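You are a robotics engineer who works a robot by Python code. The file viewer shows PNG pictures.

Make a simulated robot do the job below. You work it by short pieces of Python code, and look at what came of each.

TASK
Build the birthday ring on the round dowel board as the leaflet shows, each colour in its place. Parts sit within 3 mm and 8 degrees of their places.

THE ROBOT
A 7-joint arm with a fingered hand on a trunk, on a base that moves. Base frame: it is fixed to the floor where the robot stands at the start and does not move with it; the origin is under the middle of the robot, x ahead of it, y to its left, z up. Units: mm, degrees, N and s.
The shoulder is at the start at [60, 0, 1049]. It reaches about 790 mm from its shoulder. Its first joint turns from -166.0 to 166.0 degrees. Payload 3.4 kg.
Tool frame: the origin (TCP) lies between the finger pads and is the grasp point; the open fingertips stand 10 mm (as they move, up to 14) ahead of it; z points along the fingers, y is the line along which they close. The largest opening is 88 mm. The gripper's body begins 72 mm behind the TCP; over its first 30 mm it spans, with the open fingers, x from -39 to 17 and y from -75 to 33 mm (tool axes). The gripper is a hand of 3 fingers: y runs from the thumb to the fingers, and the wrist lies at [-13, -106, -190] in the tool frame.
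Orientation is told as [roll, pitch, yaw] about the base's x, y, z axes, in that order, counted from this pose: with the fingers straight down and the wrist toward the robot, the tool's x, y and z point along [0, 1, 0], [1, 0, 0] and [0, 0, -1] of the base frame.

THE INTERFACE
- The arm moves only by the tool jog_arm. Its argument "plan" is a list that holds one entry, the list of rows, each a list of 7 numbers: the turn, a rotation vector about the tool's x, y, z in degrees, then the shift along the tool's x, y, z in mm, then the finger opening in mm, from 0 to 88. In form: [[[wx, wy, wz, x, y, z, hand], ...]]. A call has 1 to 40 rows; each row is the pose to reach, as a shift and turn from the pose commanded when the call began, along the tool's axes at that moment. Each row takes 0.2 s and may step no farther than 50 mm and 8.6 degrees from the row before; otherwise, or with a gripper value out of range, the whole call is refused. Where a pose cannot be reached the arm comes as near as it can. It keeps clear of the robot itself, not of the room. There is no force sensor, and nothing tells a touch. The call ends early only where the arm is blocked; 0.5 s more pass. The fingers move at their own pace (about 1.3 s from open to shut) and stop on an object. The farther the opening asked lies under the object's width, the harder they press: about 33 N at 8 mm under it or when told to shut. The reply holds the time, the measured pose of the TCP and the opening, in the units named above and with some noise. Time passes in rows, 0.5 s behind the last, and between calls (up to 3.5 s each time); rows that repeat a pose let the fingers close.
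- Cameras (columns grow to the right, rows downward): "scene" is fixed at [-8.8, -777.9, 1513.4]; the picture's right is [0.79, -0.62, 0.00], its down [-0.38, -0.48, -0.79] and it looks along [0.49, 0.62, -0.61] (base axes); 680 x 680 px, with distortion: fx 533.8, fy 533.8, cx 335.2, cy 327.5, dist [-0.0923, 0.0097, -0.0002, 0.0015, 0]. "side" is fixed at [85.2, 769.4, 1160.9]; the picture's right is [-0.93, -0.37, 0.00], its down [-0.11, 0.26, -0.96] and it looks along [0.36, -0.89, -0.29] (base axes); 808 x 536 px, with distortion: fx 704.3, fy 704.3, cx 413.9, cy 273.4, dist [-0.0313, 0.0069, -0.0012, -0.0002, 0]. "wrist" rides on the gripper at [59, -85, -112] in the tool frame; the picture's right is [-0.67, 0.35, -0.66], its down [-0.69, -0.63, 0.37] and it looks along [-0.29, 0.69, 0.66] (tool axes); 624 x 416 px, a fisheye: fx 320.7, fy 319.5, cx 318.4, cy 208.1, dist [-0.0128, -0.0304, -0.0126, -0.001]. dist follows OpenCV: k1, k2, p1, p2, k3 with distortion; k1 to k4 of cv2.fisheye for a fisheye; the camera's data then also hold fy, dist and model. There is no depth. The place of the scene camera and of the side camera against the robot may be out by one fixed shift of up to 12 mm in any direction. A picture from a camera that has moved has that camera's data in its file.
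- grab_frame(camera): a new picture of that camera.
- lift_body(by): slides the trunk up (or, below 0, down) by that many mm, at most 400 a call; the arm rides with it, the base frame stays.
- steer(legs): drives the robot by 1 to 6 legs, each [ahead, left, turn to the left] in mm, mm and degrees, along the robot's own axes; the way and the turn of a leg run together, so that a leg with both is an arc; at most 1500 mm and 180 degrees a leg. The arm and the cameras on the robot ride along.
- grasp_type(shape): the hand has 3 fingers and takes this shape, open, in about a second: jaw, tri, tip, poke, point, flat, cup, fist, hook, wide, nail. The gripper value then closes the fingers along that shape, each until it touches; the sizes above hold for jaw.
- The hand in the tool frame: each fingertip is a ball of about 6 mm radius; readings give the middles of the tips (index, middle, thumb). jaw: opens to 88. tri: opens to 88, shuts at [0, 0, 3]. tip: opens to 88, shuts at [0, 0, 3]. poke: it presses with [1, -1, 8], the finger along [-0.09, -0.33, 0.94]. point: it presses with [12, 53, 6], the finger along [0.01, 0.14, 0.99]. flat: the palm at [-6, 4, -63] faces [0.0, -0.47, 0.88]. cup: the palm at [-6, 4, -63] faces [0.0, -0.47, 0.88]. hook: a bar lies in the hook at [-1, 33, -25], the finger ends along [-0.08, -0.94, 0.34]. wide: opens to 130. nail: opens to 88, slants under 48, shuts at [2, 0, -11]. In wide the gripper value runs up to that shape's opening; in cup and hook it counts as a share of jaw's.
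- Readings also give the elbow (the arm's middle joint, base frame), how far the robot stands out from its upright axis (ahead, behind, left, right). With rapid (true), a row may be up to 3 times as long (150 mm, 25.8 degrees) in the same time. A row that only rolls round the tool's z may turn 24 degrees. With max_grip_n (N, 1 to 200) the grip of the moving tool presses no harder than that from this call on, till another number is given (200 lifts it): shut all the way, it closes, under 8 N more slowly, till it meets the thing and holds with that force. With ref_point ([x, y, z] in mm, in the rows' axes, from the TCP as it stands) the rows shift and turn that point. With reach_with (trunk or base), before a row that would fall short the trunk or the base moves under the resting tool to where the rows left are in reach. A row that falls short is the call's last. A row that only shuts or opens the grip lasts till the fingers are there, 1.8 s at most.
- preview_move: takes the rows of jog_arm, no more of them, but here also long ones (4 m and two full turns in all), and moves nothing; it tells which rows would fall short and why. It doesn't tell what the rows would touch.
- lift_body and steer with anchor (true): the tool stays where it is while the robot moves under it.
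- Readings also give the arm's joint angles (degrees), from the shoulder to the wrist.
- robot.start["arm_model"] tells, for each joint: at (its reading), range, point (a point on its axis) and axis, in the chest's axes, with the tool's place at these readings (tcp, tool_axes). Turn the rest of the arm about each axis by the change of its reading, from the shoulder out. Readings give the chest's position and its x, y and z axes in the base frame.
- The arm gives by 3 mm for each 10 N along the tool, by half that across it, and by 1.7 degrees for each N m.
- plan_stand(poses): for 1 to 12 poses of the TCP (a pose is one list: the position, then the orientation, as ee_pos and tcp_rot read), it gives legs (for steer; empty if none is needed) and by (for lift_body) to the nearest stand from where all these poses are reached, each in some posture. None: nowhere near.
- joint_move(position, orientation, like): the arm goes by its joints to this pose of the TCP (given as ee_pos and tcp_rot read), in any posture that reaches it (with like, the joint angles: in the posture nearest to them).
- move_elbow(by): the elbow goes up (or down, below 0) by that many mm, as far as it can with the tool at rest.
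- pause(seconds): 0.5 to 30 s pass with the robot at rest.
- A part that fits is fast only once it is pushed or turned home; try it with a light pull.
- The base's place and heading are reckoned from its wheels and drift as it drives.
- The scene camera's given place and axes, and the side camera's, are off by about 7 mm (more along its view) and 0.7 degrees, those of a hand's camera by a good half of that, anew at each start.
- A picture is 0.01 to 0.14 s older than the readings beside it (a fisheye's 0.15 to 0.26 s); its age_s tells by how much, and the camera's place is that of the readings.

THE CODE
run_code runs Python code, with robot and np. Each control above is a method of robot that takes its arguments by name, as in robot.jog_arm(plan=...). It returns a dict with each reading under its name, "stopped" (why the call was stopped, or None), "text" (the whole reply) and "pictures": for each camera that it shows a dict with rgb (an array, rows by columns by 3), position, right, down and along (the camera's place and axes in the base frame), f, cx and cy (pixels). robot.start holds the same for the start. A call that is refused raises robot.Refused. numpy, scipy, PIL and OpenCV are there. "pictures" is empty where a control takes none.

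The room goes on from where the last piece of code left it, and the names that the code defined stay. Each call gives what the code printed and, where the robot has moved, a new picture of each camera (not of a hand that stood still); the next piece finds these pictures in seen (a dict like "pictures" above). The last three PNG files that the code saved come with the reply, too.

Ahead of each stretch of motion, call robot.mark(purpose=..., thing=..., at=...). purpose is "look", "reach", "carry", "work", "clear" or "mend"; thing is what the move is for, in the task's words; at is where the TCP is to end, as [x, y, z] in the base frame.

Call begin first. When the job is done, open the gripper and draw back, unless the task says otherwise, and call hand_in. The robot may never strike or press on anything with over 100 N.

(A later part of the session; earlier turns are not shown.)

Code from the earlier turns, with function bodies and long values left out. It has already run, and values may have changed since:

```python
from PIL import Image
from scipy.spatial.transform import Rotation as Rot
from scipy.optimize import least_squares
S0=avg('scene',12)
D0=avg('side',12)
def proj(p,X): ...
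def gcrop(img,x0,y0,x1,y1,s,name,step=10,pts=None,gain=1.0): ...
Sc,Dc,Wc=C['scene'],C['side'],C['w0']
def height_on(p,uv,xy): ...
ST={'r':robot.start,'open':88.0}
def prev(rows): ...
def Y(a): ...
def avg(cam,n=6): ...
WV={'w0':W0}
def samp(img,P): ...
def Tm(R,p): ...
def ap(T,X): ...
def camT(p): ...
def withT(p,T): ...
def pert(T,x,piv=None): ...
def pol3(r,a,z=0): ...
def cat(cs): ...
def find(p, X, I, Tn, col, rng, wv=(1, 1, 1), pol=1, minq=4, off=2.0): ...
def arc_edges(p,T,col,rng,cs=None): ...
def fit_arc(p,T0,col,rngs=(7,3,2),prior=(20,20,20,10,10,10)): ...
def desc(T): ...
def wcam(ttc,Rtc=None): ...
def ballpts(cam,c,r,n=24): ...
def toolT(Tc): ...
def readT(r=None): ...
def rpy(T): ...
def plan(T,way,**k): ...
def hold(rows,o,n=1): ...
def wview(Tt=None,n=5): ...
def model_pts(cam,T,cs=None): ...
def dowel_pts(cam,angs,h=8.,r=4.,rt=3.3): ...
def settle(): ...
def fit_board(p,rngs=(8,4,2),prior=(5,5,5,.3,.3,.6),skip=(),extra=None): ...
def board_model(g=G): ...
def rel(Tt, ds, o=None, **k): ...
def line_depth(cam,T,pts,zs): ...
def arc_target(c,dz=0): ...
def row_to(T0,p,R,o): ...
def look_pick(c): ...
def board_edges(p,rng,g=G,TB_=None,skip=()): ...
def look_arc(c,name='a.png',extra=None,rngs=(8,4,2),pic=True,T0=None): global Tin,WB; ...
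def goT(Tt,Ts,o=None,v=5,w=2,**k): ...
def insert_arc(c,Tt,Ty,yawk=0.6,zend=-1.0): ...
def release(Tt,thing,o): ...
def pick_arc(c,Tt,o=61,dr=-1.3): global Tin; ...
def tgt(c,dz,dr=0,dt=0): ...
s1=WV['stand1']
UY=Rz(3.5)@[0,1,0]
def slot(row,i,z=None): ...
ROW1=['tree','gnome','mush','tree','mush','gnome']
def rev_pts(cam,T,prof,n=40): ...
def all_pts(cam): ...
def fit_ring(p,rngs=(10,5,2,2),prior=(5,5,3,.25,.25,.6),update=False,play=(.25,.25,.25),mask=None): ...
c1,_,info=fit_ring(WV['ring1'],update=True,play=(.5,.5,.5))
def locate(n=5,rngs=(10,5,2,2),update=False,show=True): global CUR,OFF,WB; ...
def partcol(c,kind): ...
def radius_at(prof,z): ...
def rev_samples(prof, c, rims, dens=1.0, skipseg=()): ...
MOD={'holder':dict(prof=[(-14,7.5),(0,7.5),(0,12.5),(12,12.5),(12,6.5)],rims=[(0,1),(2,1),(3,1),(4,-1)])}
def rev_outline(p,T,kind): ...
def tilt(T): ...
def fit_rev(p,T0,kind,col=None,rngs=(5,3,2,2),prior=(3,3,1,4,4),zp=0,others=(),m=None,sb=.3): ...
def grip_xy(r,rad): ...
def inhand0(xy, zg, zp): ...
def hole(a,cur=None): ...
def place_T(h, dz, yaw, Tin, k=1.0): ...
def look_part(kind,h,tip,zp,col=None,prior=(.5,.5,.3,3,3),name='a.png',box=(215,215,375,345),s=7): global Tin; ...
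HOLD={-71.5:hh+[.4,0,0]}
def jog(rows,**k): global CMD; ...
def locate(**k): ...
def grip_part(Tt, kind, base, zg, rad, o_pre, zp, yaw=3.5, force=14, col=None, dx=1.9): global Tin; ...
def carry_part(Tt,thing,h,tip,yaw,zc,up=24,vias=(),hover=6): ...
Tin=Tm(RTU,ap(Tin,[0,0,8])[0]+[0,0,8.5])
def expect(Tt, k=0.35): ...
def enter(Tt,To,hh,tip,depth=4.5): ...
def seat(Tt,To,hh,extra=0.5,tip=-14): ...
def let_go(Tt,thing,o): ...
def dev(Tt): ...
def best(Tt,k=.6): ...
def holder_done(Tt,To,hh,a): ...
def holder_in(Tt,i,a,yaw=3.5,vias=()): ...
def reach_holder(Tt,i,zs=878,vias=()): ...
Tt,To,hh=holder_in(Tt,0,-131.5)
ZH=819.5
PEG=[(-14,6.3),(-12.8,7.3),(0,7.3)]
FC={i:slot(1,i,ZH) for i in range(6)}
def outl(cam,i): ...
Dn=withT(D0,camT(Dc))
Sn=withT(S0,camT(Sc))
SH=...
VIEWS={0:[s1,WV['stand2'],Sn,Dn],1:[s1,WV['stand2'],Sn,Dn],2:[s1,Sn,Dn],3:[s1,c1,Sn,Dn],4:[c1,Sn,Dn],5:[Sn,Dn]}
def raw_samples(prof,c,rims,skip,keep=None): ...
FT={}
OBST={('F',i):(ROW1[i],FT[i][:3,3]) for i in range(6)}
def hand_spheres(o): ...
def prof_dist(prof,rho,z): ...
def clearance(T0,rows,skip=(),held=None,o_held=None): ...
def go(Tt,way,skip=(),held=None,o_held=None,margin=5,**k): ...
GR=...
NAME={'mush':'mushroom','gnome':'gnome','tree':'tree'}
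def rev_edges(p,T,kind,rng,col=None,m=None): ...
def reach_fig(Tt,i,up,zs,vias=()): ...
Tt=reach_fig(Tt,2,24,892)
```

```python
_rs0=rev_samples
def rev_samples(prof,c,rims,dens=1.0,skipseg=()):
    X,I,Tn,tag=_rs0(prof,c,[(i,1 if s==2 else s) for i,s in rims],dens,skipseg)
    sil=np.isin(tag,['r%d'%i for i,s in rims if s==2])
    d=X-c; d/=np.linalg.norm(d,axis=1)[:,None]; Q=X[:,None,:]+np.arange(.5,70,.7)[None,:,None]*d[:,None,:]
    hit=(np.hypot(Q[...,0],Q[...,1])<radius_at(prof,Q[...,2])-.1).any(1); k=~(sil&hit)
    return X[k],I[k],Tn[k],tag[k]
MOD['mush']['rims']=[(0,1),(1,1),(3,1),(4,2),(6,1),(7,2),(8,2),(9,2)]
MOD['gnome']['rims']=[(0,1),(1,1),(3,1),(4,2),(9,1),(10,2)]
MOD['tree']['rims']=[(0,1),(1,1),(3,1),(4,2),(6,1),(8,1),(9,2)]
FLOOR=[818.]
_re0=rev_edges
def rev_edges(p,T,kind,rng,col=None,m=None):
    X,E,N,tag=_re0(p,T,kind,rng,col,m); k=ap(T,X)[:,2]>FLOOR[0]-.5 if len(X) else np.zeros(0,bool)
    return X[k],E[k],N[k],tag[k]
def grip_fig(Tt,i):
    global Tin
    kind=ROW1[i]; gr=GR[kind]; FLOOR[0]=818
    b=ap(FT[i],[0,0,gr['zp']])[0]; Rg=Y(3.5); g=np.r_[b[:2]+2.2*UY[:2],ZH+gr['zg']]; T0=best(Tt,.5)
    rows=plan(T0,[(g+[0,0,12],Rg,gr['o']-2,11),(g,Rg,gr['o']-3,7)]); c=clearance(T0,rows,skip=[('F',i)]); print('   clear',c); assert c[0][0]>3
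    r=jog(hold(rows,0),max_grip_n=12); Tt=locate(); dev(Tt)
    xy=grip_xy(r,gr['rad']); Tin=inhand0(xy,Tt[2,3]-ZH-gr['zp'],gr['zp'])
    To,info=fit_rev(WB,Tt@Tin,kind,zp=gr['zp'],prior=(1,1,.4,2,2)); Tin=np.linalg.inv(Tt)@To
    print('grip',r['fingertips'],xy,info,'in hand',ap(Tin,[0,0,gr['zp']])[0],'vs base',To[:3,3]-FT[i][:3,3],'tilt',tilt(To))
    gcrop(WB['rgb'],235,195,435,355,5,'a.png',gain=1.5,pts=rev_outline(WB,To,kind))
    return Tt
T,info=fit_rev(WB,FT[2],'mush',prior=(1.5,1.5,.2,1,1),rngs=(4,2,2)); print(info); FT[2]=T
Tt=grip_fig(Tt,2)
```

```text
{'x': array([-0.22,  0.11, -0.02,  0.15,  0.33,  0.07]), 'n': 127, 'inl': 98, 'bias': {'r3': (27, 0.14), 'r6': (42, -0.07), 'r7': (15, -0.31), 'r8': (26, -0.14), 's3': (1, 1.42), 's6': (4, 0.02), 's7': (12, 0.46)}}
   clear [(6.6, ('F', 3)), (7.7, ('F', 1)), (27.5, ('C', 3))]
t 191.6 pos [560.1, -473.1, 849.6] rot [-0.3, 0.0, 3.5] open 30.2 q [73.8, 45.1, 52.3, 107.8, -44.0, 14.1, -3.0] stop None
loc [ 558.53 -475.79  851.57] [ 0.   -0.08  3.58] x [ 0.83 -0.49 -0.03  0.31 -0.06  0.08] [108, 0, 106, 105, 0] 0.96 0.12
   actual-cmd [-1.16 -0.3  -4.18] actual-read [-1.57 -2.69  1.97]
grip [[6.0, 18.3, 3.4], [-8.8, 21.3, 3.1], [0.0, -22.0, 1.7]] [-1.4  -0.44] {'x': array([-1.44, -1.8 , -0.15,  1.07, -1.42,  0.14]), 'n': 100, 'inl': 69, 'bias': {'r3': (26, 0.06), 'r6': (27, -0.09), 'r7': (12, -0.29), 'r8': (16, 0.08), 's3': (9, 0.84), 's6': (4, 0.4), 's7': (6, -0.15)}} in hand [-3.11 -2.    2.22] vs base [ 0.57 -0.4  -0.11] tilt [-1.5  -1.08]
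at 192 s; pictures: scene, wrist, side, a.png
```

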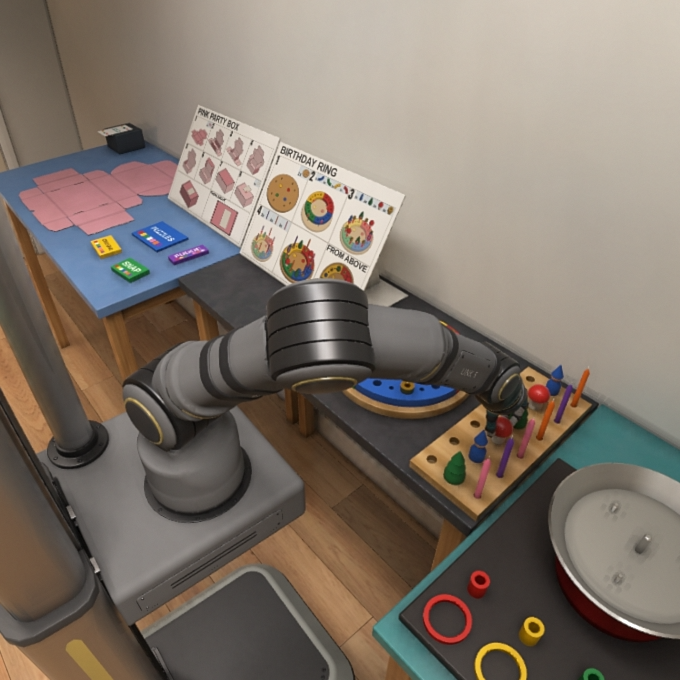

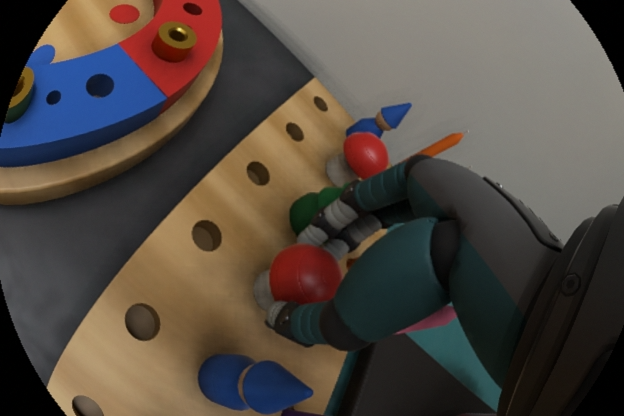

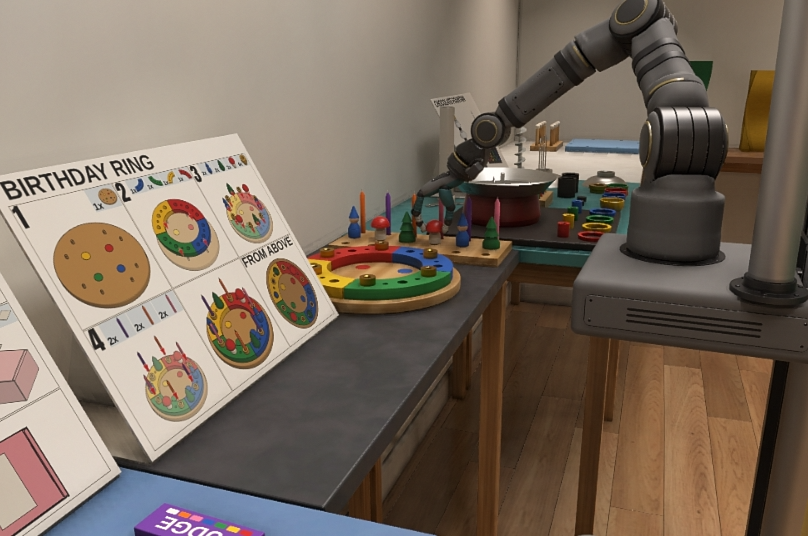

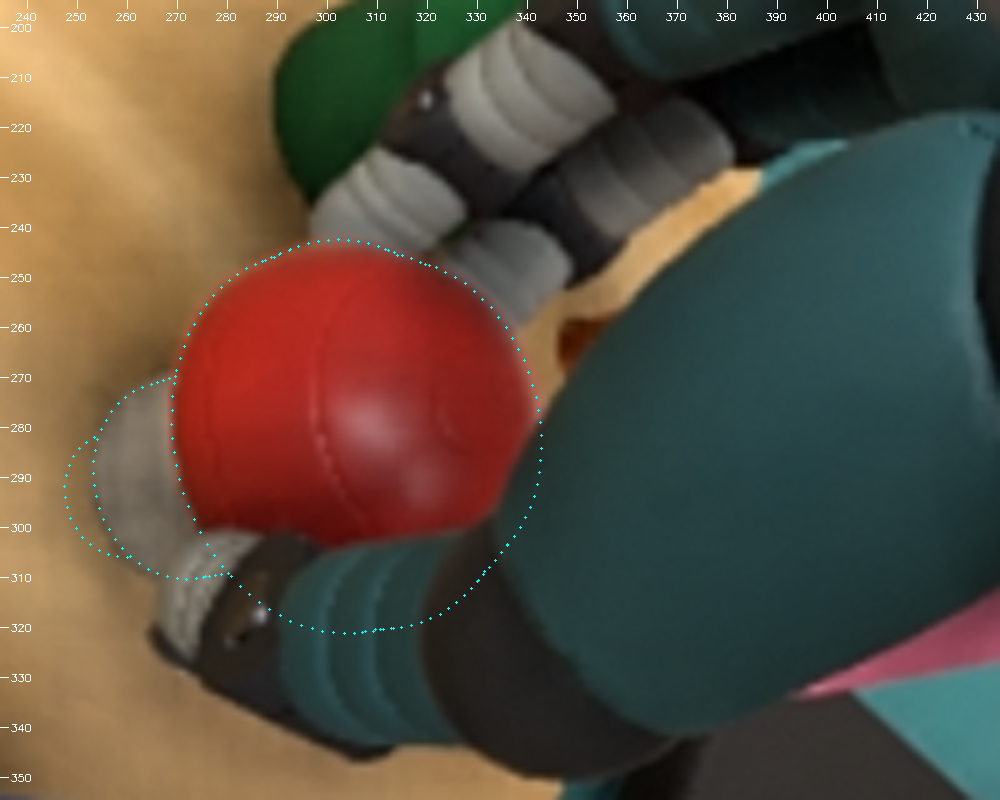

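```python
def carry_part(Tt,thing,kind,h,tip,yaw,zc,key,up=24,vias=(),hover=6.5,o_held=20,k=0,lead=8):
    p=Tt[:3,3]; R=Tt[:3,:3]; A=place_T(h,-tip+hover,yaw,Tin,k=k); a=A[:3,3]
    robot.mark(purpose='carry',thing=thing,at=[*map(float,a+[0,0,tip-hover])])
    q=vias[0][0] if vias else a; u=(np.array(q[:2])-p[:2]); u/=np.linalg.norm(u)
    q=vias[-1][0] if vias else p; v=(a[:2]-np.array(q[:2])); v/=np.linalg.norm(v)
    way=[(p+[0,0,up],R,0,9),(np.r_[p[:2]+lead*u,zc],R,0,24)]+[(np.array(q,float),Y(y),0) for q,y in vias]+[(np.r_[a[:2]-12*v,max(zc if not vias else vias[-1][0][2],a[2]+6)],A[:3,:3],0),(a+[0,0,4],A[:3,:3],0,16),(a,A[:3,:3],0,8)]
    go(Tt,way,skip=[key],held=kind,o_held=o_held,margin=4); OBST.pop(key); settle()
BOX=(225,195,425,355)
def carry_fig(Tt,i,a,zsh,vias=()):
    kind=ROW1[i]; gr=GR[kind]; zt=Tin[2,3]
    carry_part(best(Tt),NAME[kind],kind,hole(a),-14,3.5,zsh+zt,('F',i),o_held=2*gr['rad']-7,vias=[((x,y,z+zt),yw) for x,y,z,yw in vias])
    FLOOR[0]=838.8
    Tt,To,hh=look_part(kind,a,-14,gr['zp'],prior=(1,1,.4,3,3),box=BOX,s=5); dev(Tt)
    return Tt,To,hh
Tt,To,hh=carry_fig(Tt,2,138.5,873)
D_=avg('side',8); c=proj(Dc,To[:3,3])[0].astype(int); gcrop(D_['rgb'],c[0]-25,c[1]-35,c[0]+25,c[1]+20,16,'b.png',gain=1.4,pts=rev_outline(Dc,To,'mush'))
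```

```text
clear [(8.1, ('H', -131.5)), (12.2, ('F', 3)), (14.7, ('F', 1))] 15
t 195.7 pos [498.1, -158.5, 889.8] rot [0.2, 0.0, 3.2] open 28.8 q [1.8, 11.1, 24.6, 130.7, -78.7, 15.6, 91.6] stop None
loc [ 496.29 -161.55  891.17] [ 0.21 -0.04  3.42] x [ 0.59 -0.85 -0.63  0.01 -0.04  0.22] [99, 168, 29, 176, 141] 0.93 0.14
   actual-cmd [-1.16  0.77 -3.88] actual-read [-1.81 -3.05  1.37]
fit {'x': array([-0.57, -0.58, -0.08, -1.31,  1.03,  0.  ]), 'n': 105, 'inl': 80, 'bias': {'r1': (8, -0.4), 'r3': (28, 0.29), 'r6': (24, -0.01), 'r7': (10, -0.14), 'r8': (16, 0.06), 's3': (9, 1.13), 's6': (4, -0.13), 's7': (6, -0.05)}}
tip-hole [2.37 0.34 6.05] shoulder-hole [ 2.27  0.35 20.05] tilt [-0.41  0.03] in hand [-3.65 -2.6   2.31]
at 196 s; pictures: scene, wrist, side, a.png, b.png
```

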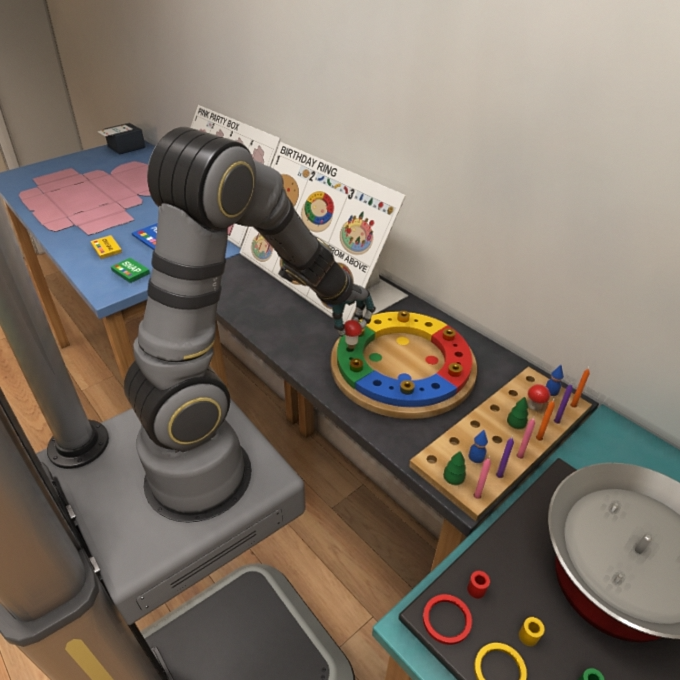

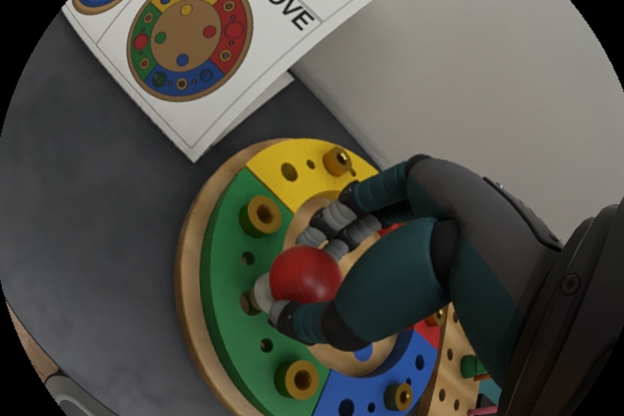

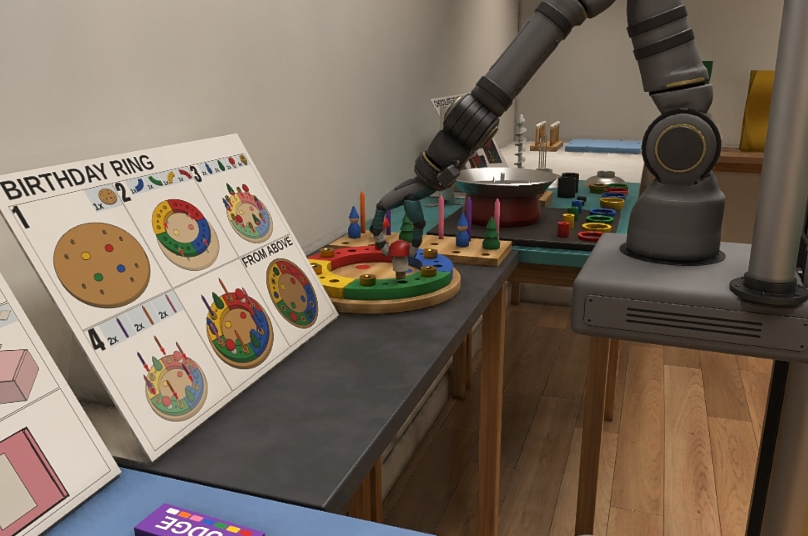

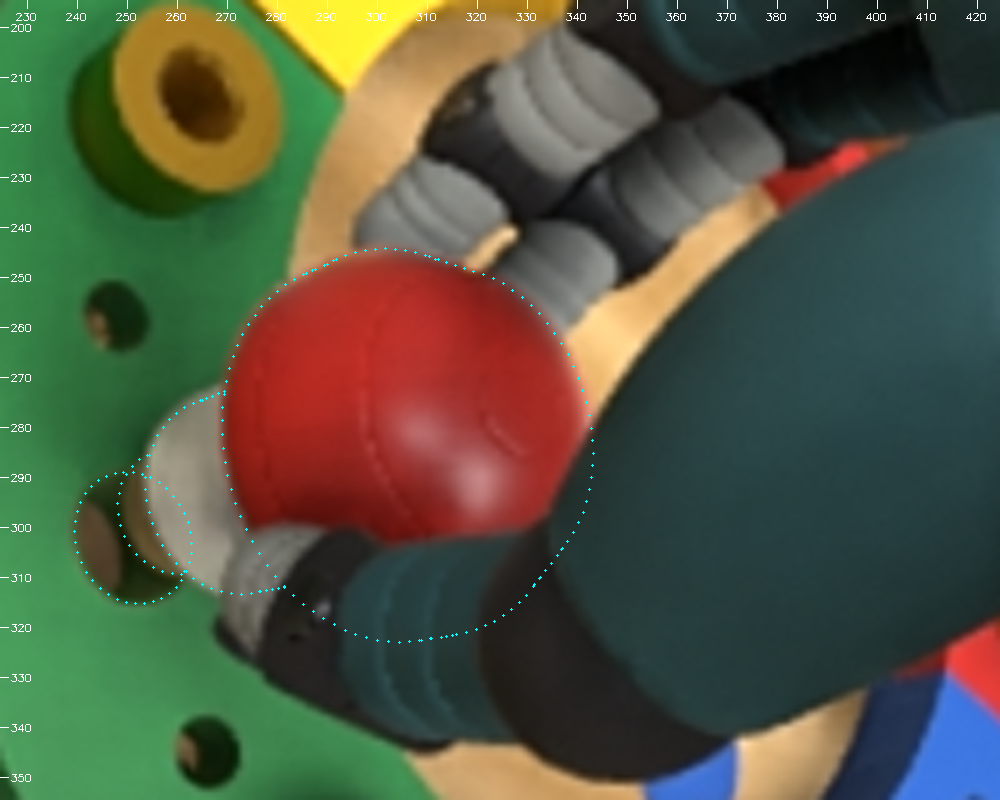

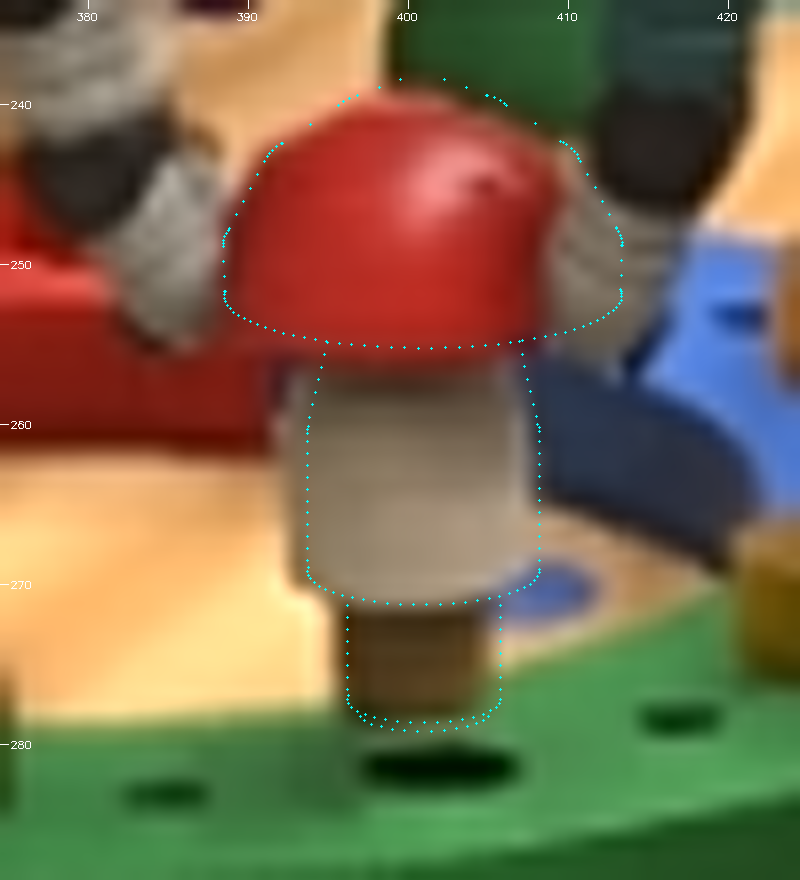

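```python
To=Tm(np.eye(3),[.3,-.1,0])@To
enter(Tt,To,hh,-14,depth=5)
Tt,To,hh=look_part('mush',138.5,-14,30,prior=(1,1,.6,3,3),box=BOX,s=4)
D_=avg('side',8); c=proj(Dc,To[:3,3])[0].astype(int); gcrop(D_['rgb'],c[0]-25,c[1]-35,c[0]+25,c[1]+20,12,'b.png',gain=1.4)
```

```text
t 197.7 pos [495.2, -159.1, 880.2] rot [0.2, 0.0, 3.4] open 24.2 q [0.5, 12.3, 23.2, 131.7, -86.8, 15.4, 99.9] stop None
loc [ 493.17 -161.76  882.04] [ 0.28 -0.13  3.56] x [ 0.27 -0.56 -0.26  0.09 -0.12  0.16] [93, 178, 28, 176, 117] 0.93 0.14
   actual-cmd [-1.75  0.52 -1.76] actual-read [-2.13 -2.76  1.74]
fit {'x': array([-0.95,  0.87, -0.31, -3.78, -6.94, -0.09]), 'n': 34, 'inl': 22, 'bias': {'r3': (20, -0.03), 'r6': (14, 0.16)}}
tip-hole [ 3.65 -1.75 -2.93] shoulder-hole [ 1.84 -0.84 10.92] tilt [-7.41  3.72] in hand [-2.73 -3.49  2.62]
at 198 s; pictures: scene, wrist, side, a.png, b.png
```

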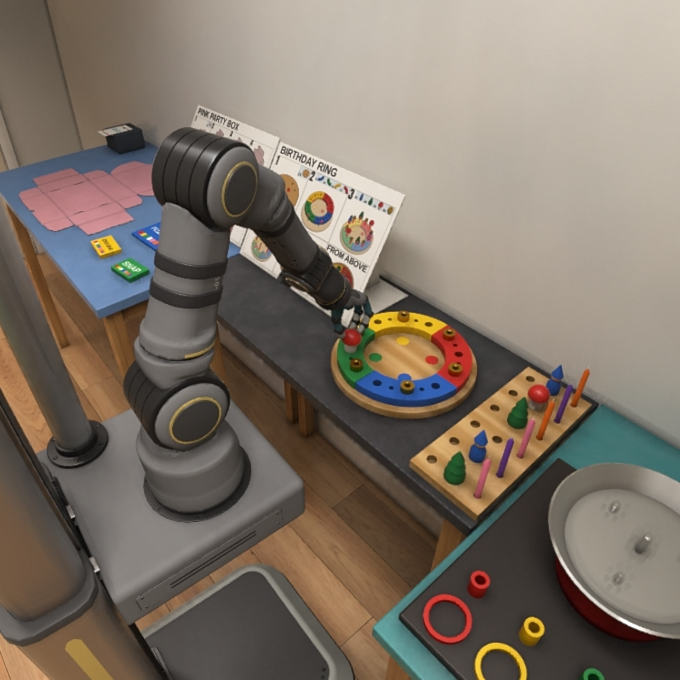

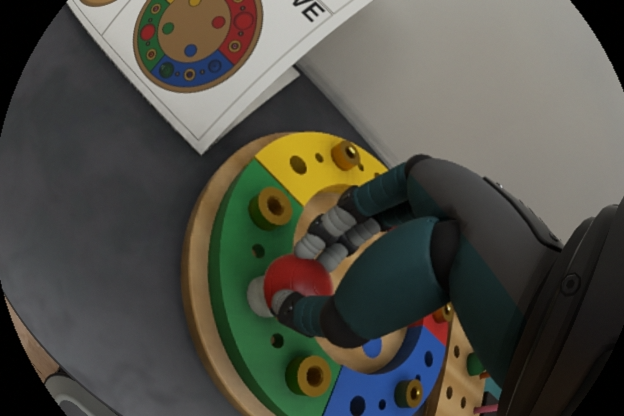

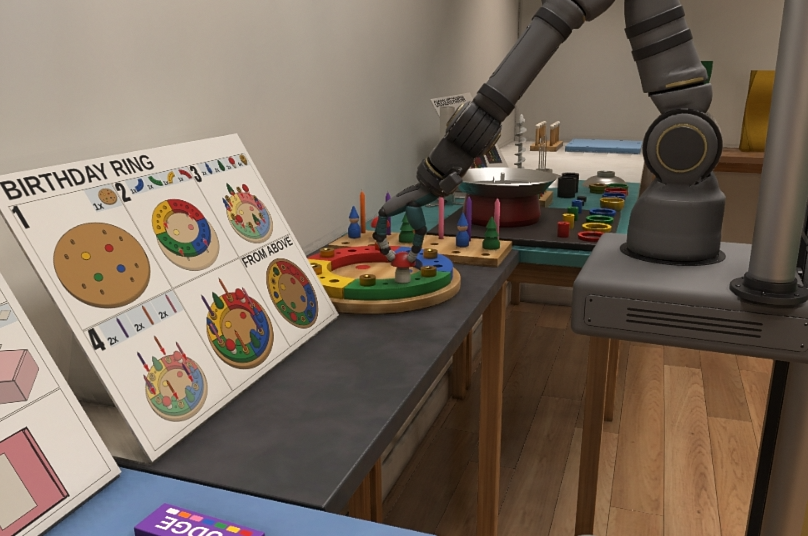

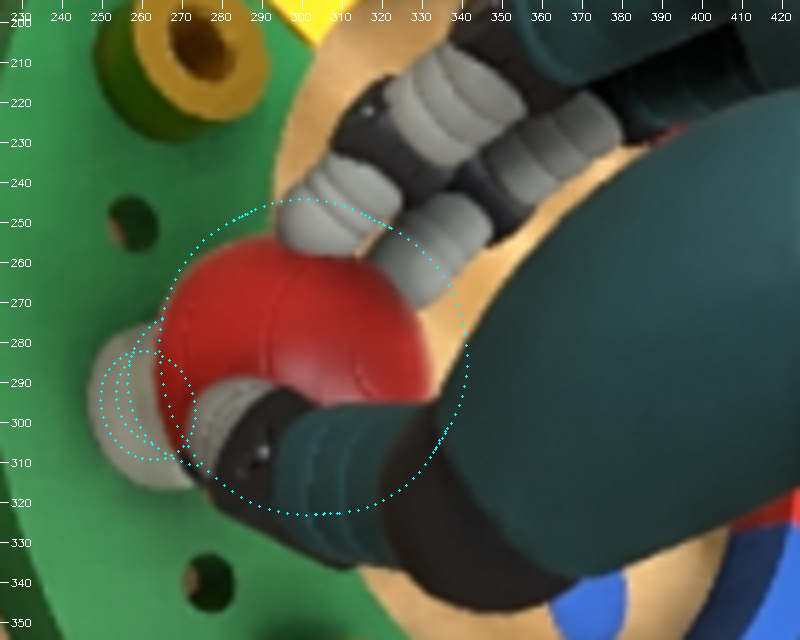

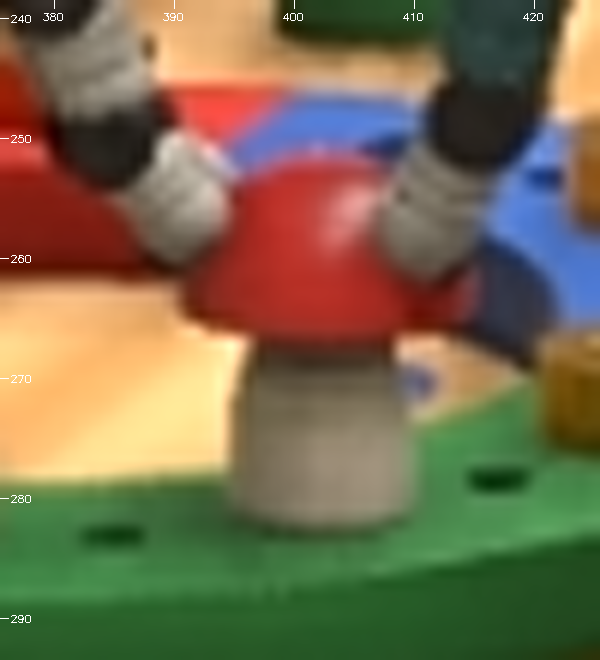

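```python
FIG={}
def fig_done(Tt,kind,a,o):
    let_go(Tt,NAME[kind],o); Tt=locate(); hh=hole(a,CUR)
    To,info=fit_rev(WB,Tm(np.eye(3),hh),kind,zp=0,prior=(.6,.6,3,1.5,1.5)); print('seated',To[:3,3]-hh,tilt(To),info['n'],info['inl'])
    FIG[a]=To; OBST[('P',a)]=(kind,hh)
    gcrop(WB['rgb'],*BOX,4,'c.png',gain=1.4,pts=rev_outline(WB,Tm(np.eye(3),hh),kind))
    return best(Tt)
Tt=fig_done(Tt,'mush',138.5,48)
GR['mush'].update(zg=28.5,zp=27)
Tt=reach_fig(Tt,4,20,905)
```

```text
t 199.6 pos [495.6, -160.9, 877.7] rot [0.2, 0.0, 3.4] open 49.4 q [0.4, 12.4, 23.1, 131.7, -87.3, 15.4, 100.3] stop None
loc [ 493.07 -162.7   880.4 ] [0.26 0.02 3.39] x [-0.13  0.4   0.7   0.06  0.02 -0.01] [90, 170, 30, 178, 93] 0.93 0.14
   actual-cmd [-1.85 -0.42 -3.41] actual-read [-2.53 -1.8   2.7 ]
seated [-0.33  0.   -0.59] [0.41 1.22] 96 87
   clear [(5.5, ('P', 138.5)), (16.6, ('F', 5)), (16.7, ('F', 3))] 13
t 203.4 pos [673.1, -468.2, 883.9] rot [-0.3, 0.3, 3.3] open 50.2 q [54.5, 57.1, 50.5, 76.1, -41.8, 30.6, -4.7] stop None
loc [ 669.63 -471.43  886.49] [-0.35  0.37  3.24] x [-1.07 -1.03  0.69 -0.05  0.06 -0.06] [57, 1, 147, 1, 0] 0.96 0.07
   actual-cmd [-1.59 -1.57 -3.65] actual-read [-3.47 -3.23  2.69]
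{'x': array([ 0.37, -0.82, -0.01,  0.5 ,  0.37,  0.24]), 'n': 110, 'inl': 88, 'bias': {'r6': (44, -0.0), 'r7': (24, -0.29), 'r8': (25, -0.04), 's6': (5, 0.17), 's7': (12, 0.21)}}
at 204 s; pictures: scene, wrist, side, c.png, a.png
```

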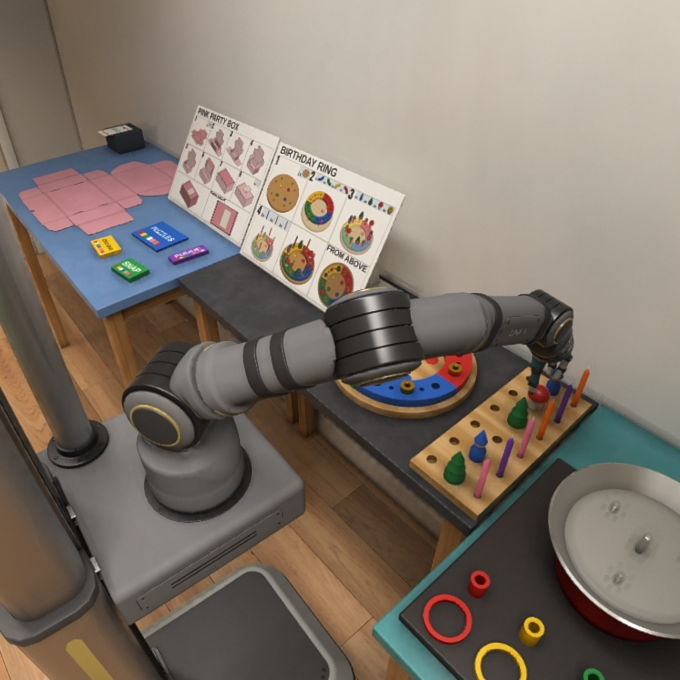

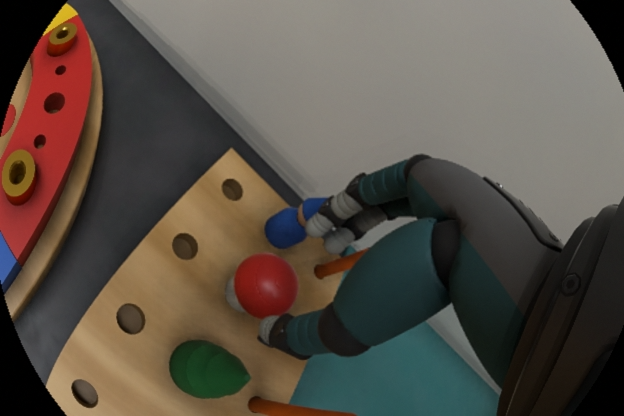

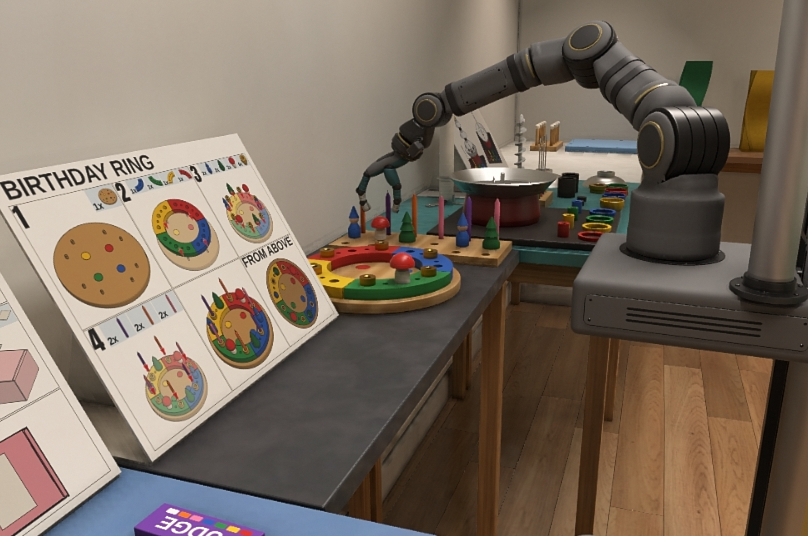

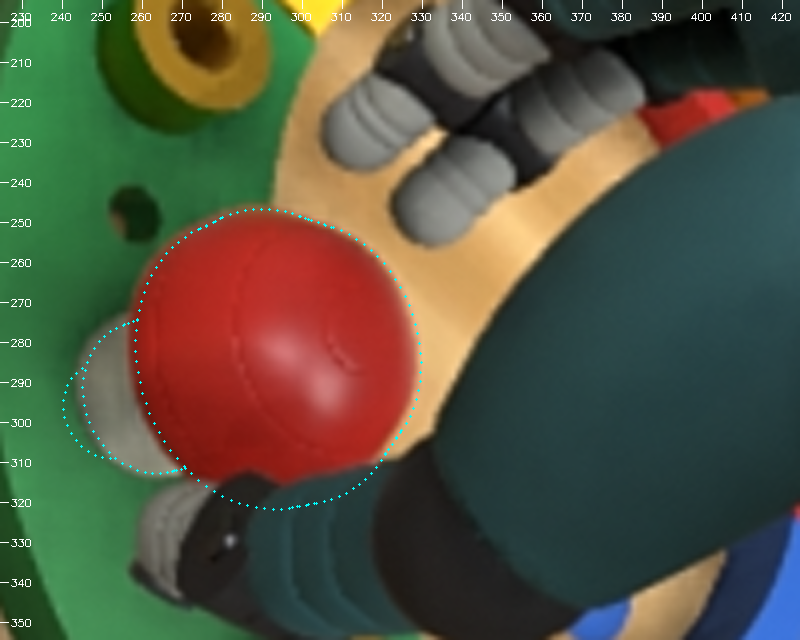

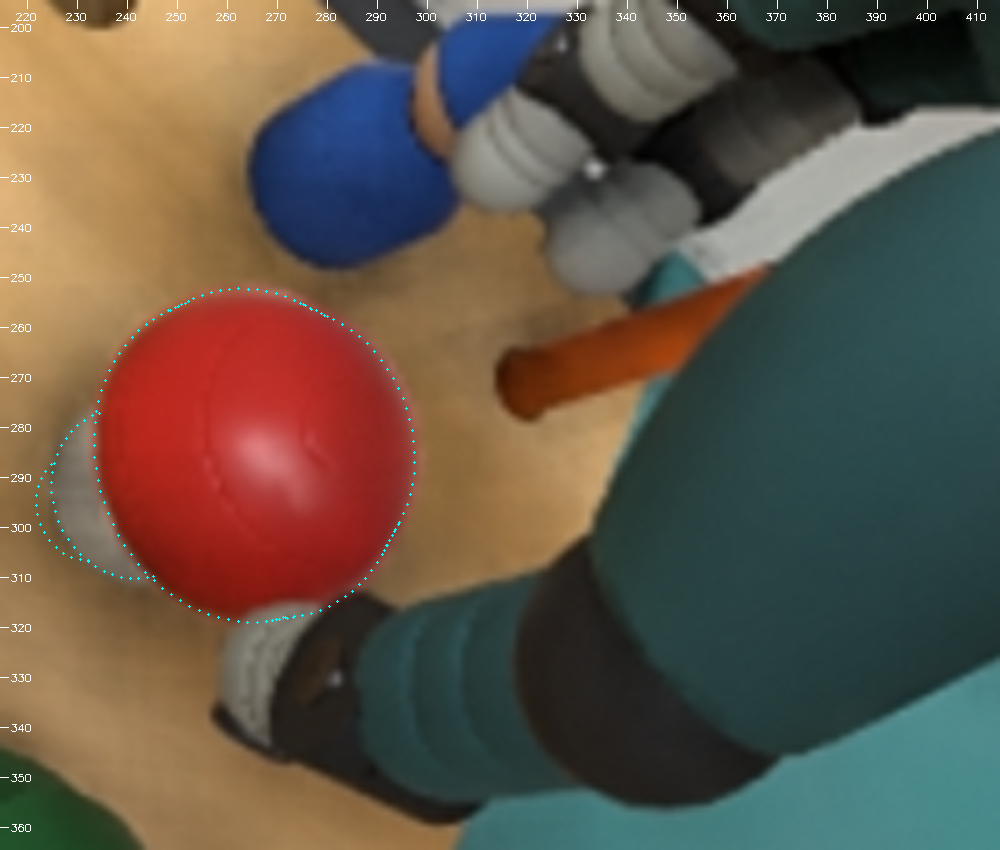

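```python
MOD['mush']['prof']=PEG+[(0,11.5),(14,11.5),(26.3,8.5),(26.3,18.7),(31.3,18.7),(39.8,14.6),(45,7.9),(47.5,2)]
GR['mush'].update(zg=27.8,zp=27)
T,info=fit_rev(WB,FT[4],'mush',prior=(1.5,1.5,.2,1,1),rngs=(4,2,2)); print(info); FT[4]=T
Tt=grip_fig(Tt,4)
D_=avg('side',8); c=proj(Dc,Tt[:3,3])[0].astype(int); gcrop(D_['rgb'],c[0]-30,c[1]-30,c[0]+30,c[1]+20,14,'b.png',gain=1.4)
```

```text
{'x': array([ 0.16, -0.23, -0.  ,  0.13,  0.45,  0.08]), 'n': 114, 'inl': 95, 'bias': {'r6': (45, -0.01), 'r7': (24, -0.12), 'r8': (27, -0.08), 's6': (6, 0.29), 's7': (12, 0.2)}}
   clear [(4.9, ('F', 5)), (6.8, ('F', 3)), (26.4, ('C', 4))]
t 206.7 pos [673.3, -466.0, 845.9] rot [-0.2, -0.3, 3.3] open 27.1 q [53.0, 60.0, 47.0, 77.3, -43.3, 24.8, -3.7] stop None
loc [ 669.82 -469.55  848.06] [-0.12 -0.3   3.23] x [-1.08 -1.35  0.16  0.08  0.01 -0.07] [52, 0, 130, 0, 0] 0.95 0.09
   actual-cmd [-3.35 -0.45 -2.69] actual-read [-3.48 -3.55  2.16]
grip [[5.1, 20.9, 4.4], [-9.1, 13.3, 3.4], [-0.2, -25.4, 2.3]] [-2.   -3.56] {'x': array([ 1.18, -0.33,  0.19, -1.82,  0.95, -0.01]), 'n': 39, 'inl': 17, 'bias': {'r3': (10, -0.51), 'r7': (2, -0.38), 'r8': (14, 1.09), 's3': (7, 0.01), 's7': (6, 1.24)}} in hand [-2.4  -2.4   1.38] vs base [-4.17 -0.66  0.21] tilt [0.65 1.92]
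at 207 s; pictures: scene, wrist, side, a.png, b.png
```

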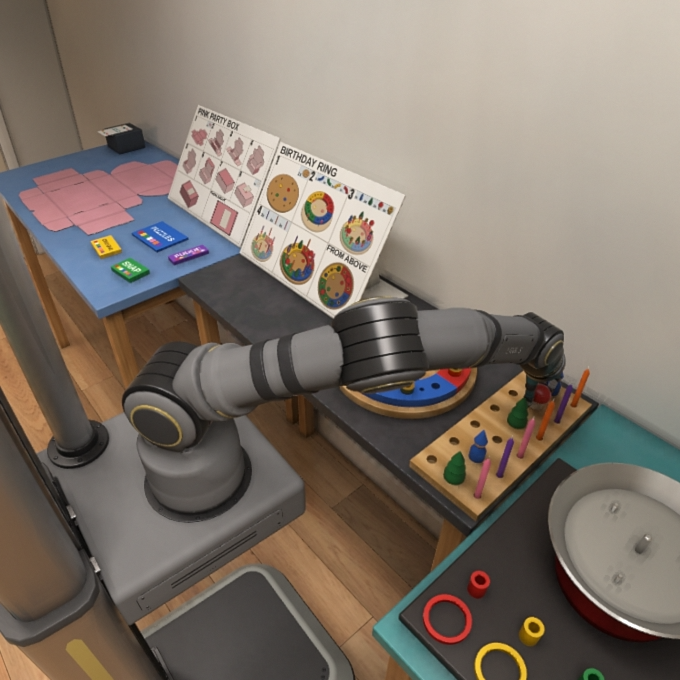

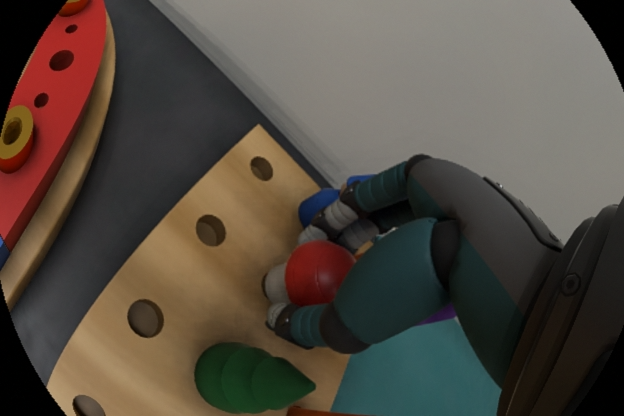

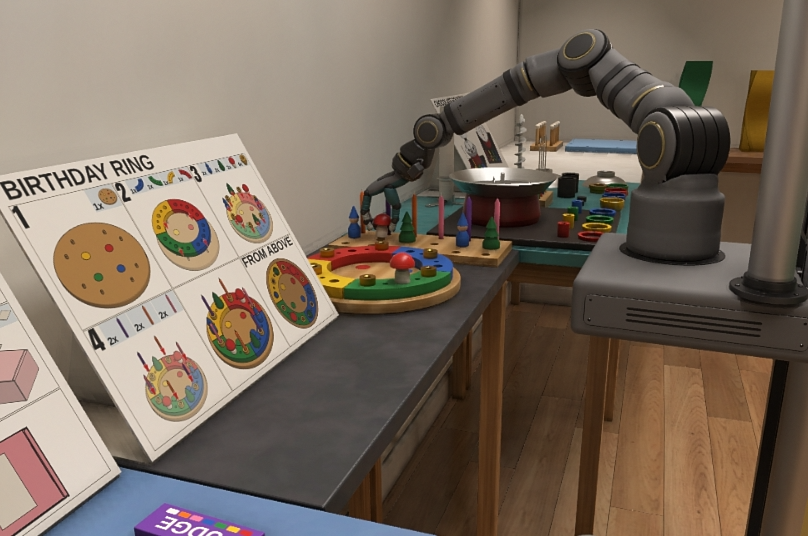

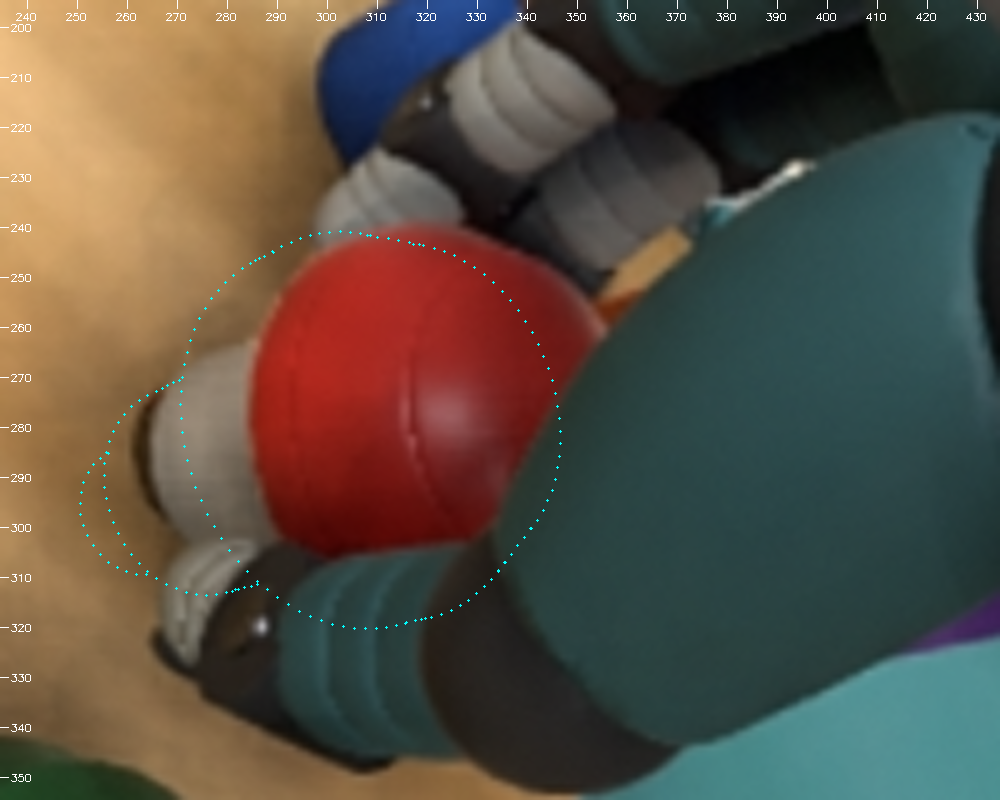

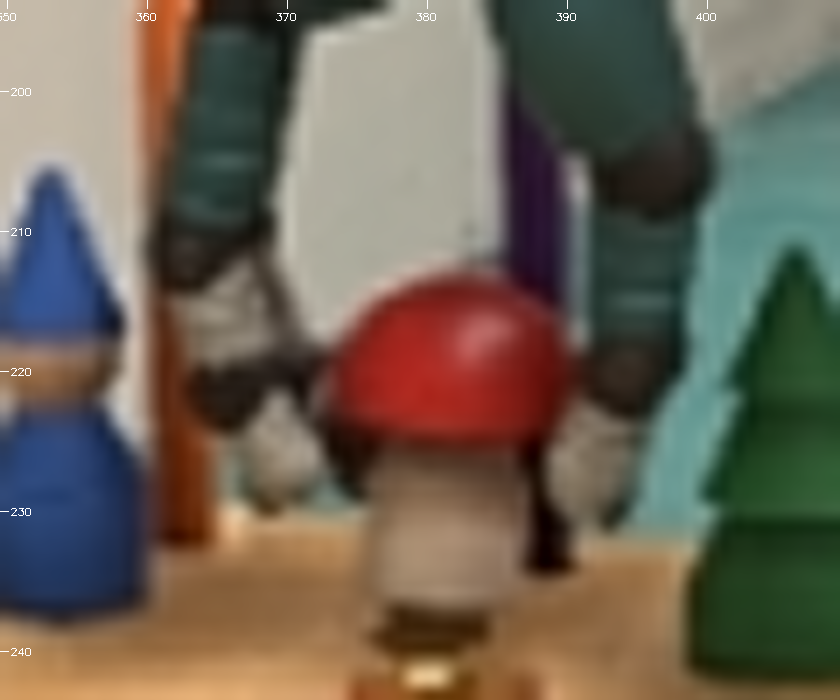

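```python
def sidecam(n=8):
    p=avg('side',n); q=withT(p,camT(Dc)); q['cx']=Dc['cx']+SIDE_D[0]; q['cy']=Dc['cy']+SIDE_D[1]; return q
SIDE_D=[0,0]
Dq=sidecam()
best_=None
for dz in(4,6):
  for dx,dy in((-1,-3),(1,-2),(-2,-1),(0,-4)):
    T,info=fit_rev(WB,Tm(np.eye(3),FT[4][:3,3]+[dx,dy,dz]),'mush',zp=27,prior=(3,3,3,6,6),rngs=(7,4,2,2),others=[(Dq,.5)])
    if best_ is None or info['inl']>best_[1]['inl']: best_=(T,info)
To,info=best_; print(info,To[:3,3]-FT[4][:3,3],tilt(To),ap(np.linalg.inv(Tt)@To,[0,0,27]))
a1=gcrop(WB['rgb'],235,205,385,345,5,None,gain=1.5,pts=rev_outline(WB,To,'mush'))
c=proj(Dc,Tt[:3,3])[0].astype(int); a2=gcrop(Dq['rgb'],c[0]-30,c[1]-30,c[0]+30,c[1]+20,14,None,gain=1.4,pts=rev_outline(Dq,To,'mush'))
Image.fromarray(np.hstack([a1,a2])).save('a.png')
f=ap(np.linalg.inv(To)@Tt,ST['r']['fingertips']); print('tips in the part frame',f,np.hypot(f[:,0],f[:,1]))
```

```text
{'x': array([-1.6 ,  0.29,  1.79,  4.08, -3.87, -0.23]), 'n': 90, 'inl': 72, 'bias': {'r3': (29, -0.06), 'r6': (30, -0.04), 'r7': (10, -0.17), 'r8': (5, 0.52), 's3': (6, 0.21), 's6': (4, -0.04), 's7': (6, 0.76)}} [-0.78 -0.79  5.92] [-3.86 -4.07] [[-5.43 -1.28 -4.21]]
tips in the part frame [[ 20.94  11.06  16.24]
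 [ 14.27  -3.42  18.72]
 [-24.75   3.42  21.75]] [23.68 14.67 24.98]
at 207 s; pictures: a.png
```

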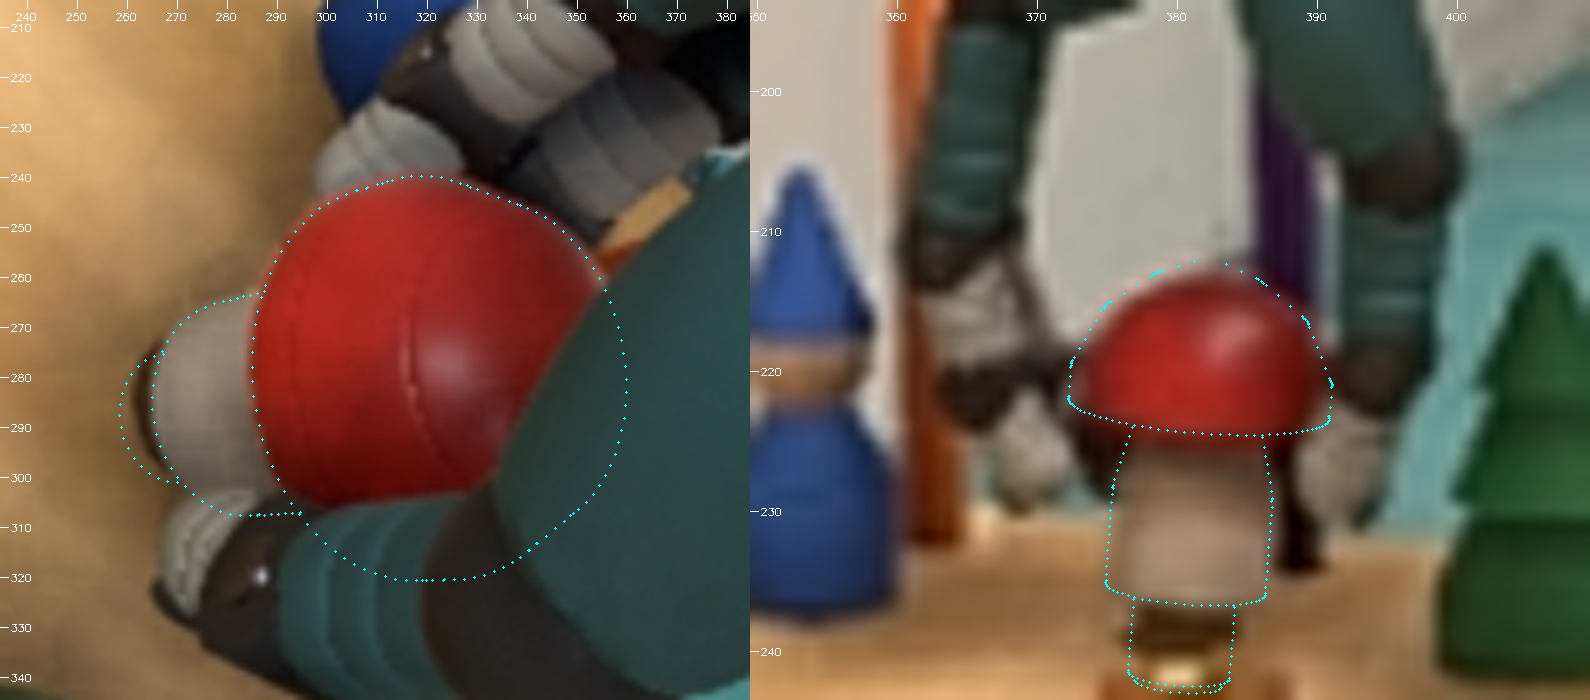

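```python
robot.mark(purpose='mend',thing='mushroom',at=[671,-469,850.5])
T0=best(Tt,.5); b=FT[4][:3,3]; g=np.r_[b[:2]+2.0*UY[:2],ZH+30.6]; Rg=Y(3.5)
jog([row_to(T0,T0[:3,3],T0[:3,:3],47),row_to(T0,g,Rg,47),row_to(T0,g,Rg,47)]); settle()
Tt=locate(); dev(Tt)
T,info=fit_rev(WB,Tm(np.eye(3),b),'mush',prior=(1.5,1.5,1,2,2),rngs=(4,2,2)); print(info,T[:3,3]-b,tilt(T)); 
print('TCP against the cap',Tt[:3,3]-ap(T,[0,0,28])[0], ST['r']['fingertips'])
gcrop(WB['rgb'],235,195,435,355,5,'a.png',gain=1.5,pts=rev_outline(WB,T,'mush'))
Dq=sidecam(); c=proj(Dc,Tt[:3,3])[0].astype(int); gcrop(Dq['rgb'],c[0]-30,c[1]-30,c[0]+30,c[1]+20,14,'b.png',gain=1.4)
```

```text
t 208.5 pos [673.3, -466.1, 847.3] rot [0.1, 0.0, 3.7] open 47.7 q [53.3, 60.7, 48.0, 76.2, -42.8, 26.3, -5.1] stop None
loc [ 670.34 -469.93  850.21] [0.18 0.04 3.73] x [-0.46 -1.63  0.81  0.07  0.04 -0.07] [53, 0, 131, 0, 0] 0.95 0.07
   actual-cmd [-3.51 -0.09 -2.97] actual-read [-2.86 -3.83  2.81]
{'x': array([-0.8 , -1.81, -0.74, -6.2 ,  0.95,  0.26]), 'n': 81, 'inl': 48, 'bias': {'r3': (23, -0.23), 'r6': (23, 0.39), 'r7': (12, 0.3), 'r8': (9, 0.0), 's3': (4, -0.02), 's6': (4, -0.55), 's7': (6, -0.18)}} [-0.8  -1.81 -0.74] [0.94 6.19]
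TCP against the cap [-0.75  1.19  3.64] [[4.6, 30.2, 4.0], [-8.7, 30.2, 3.0], [0.2, -31.3, 2.2]]
at 209 s; pictures: scene, wrist, side, a.png, b.png
```

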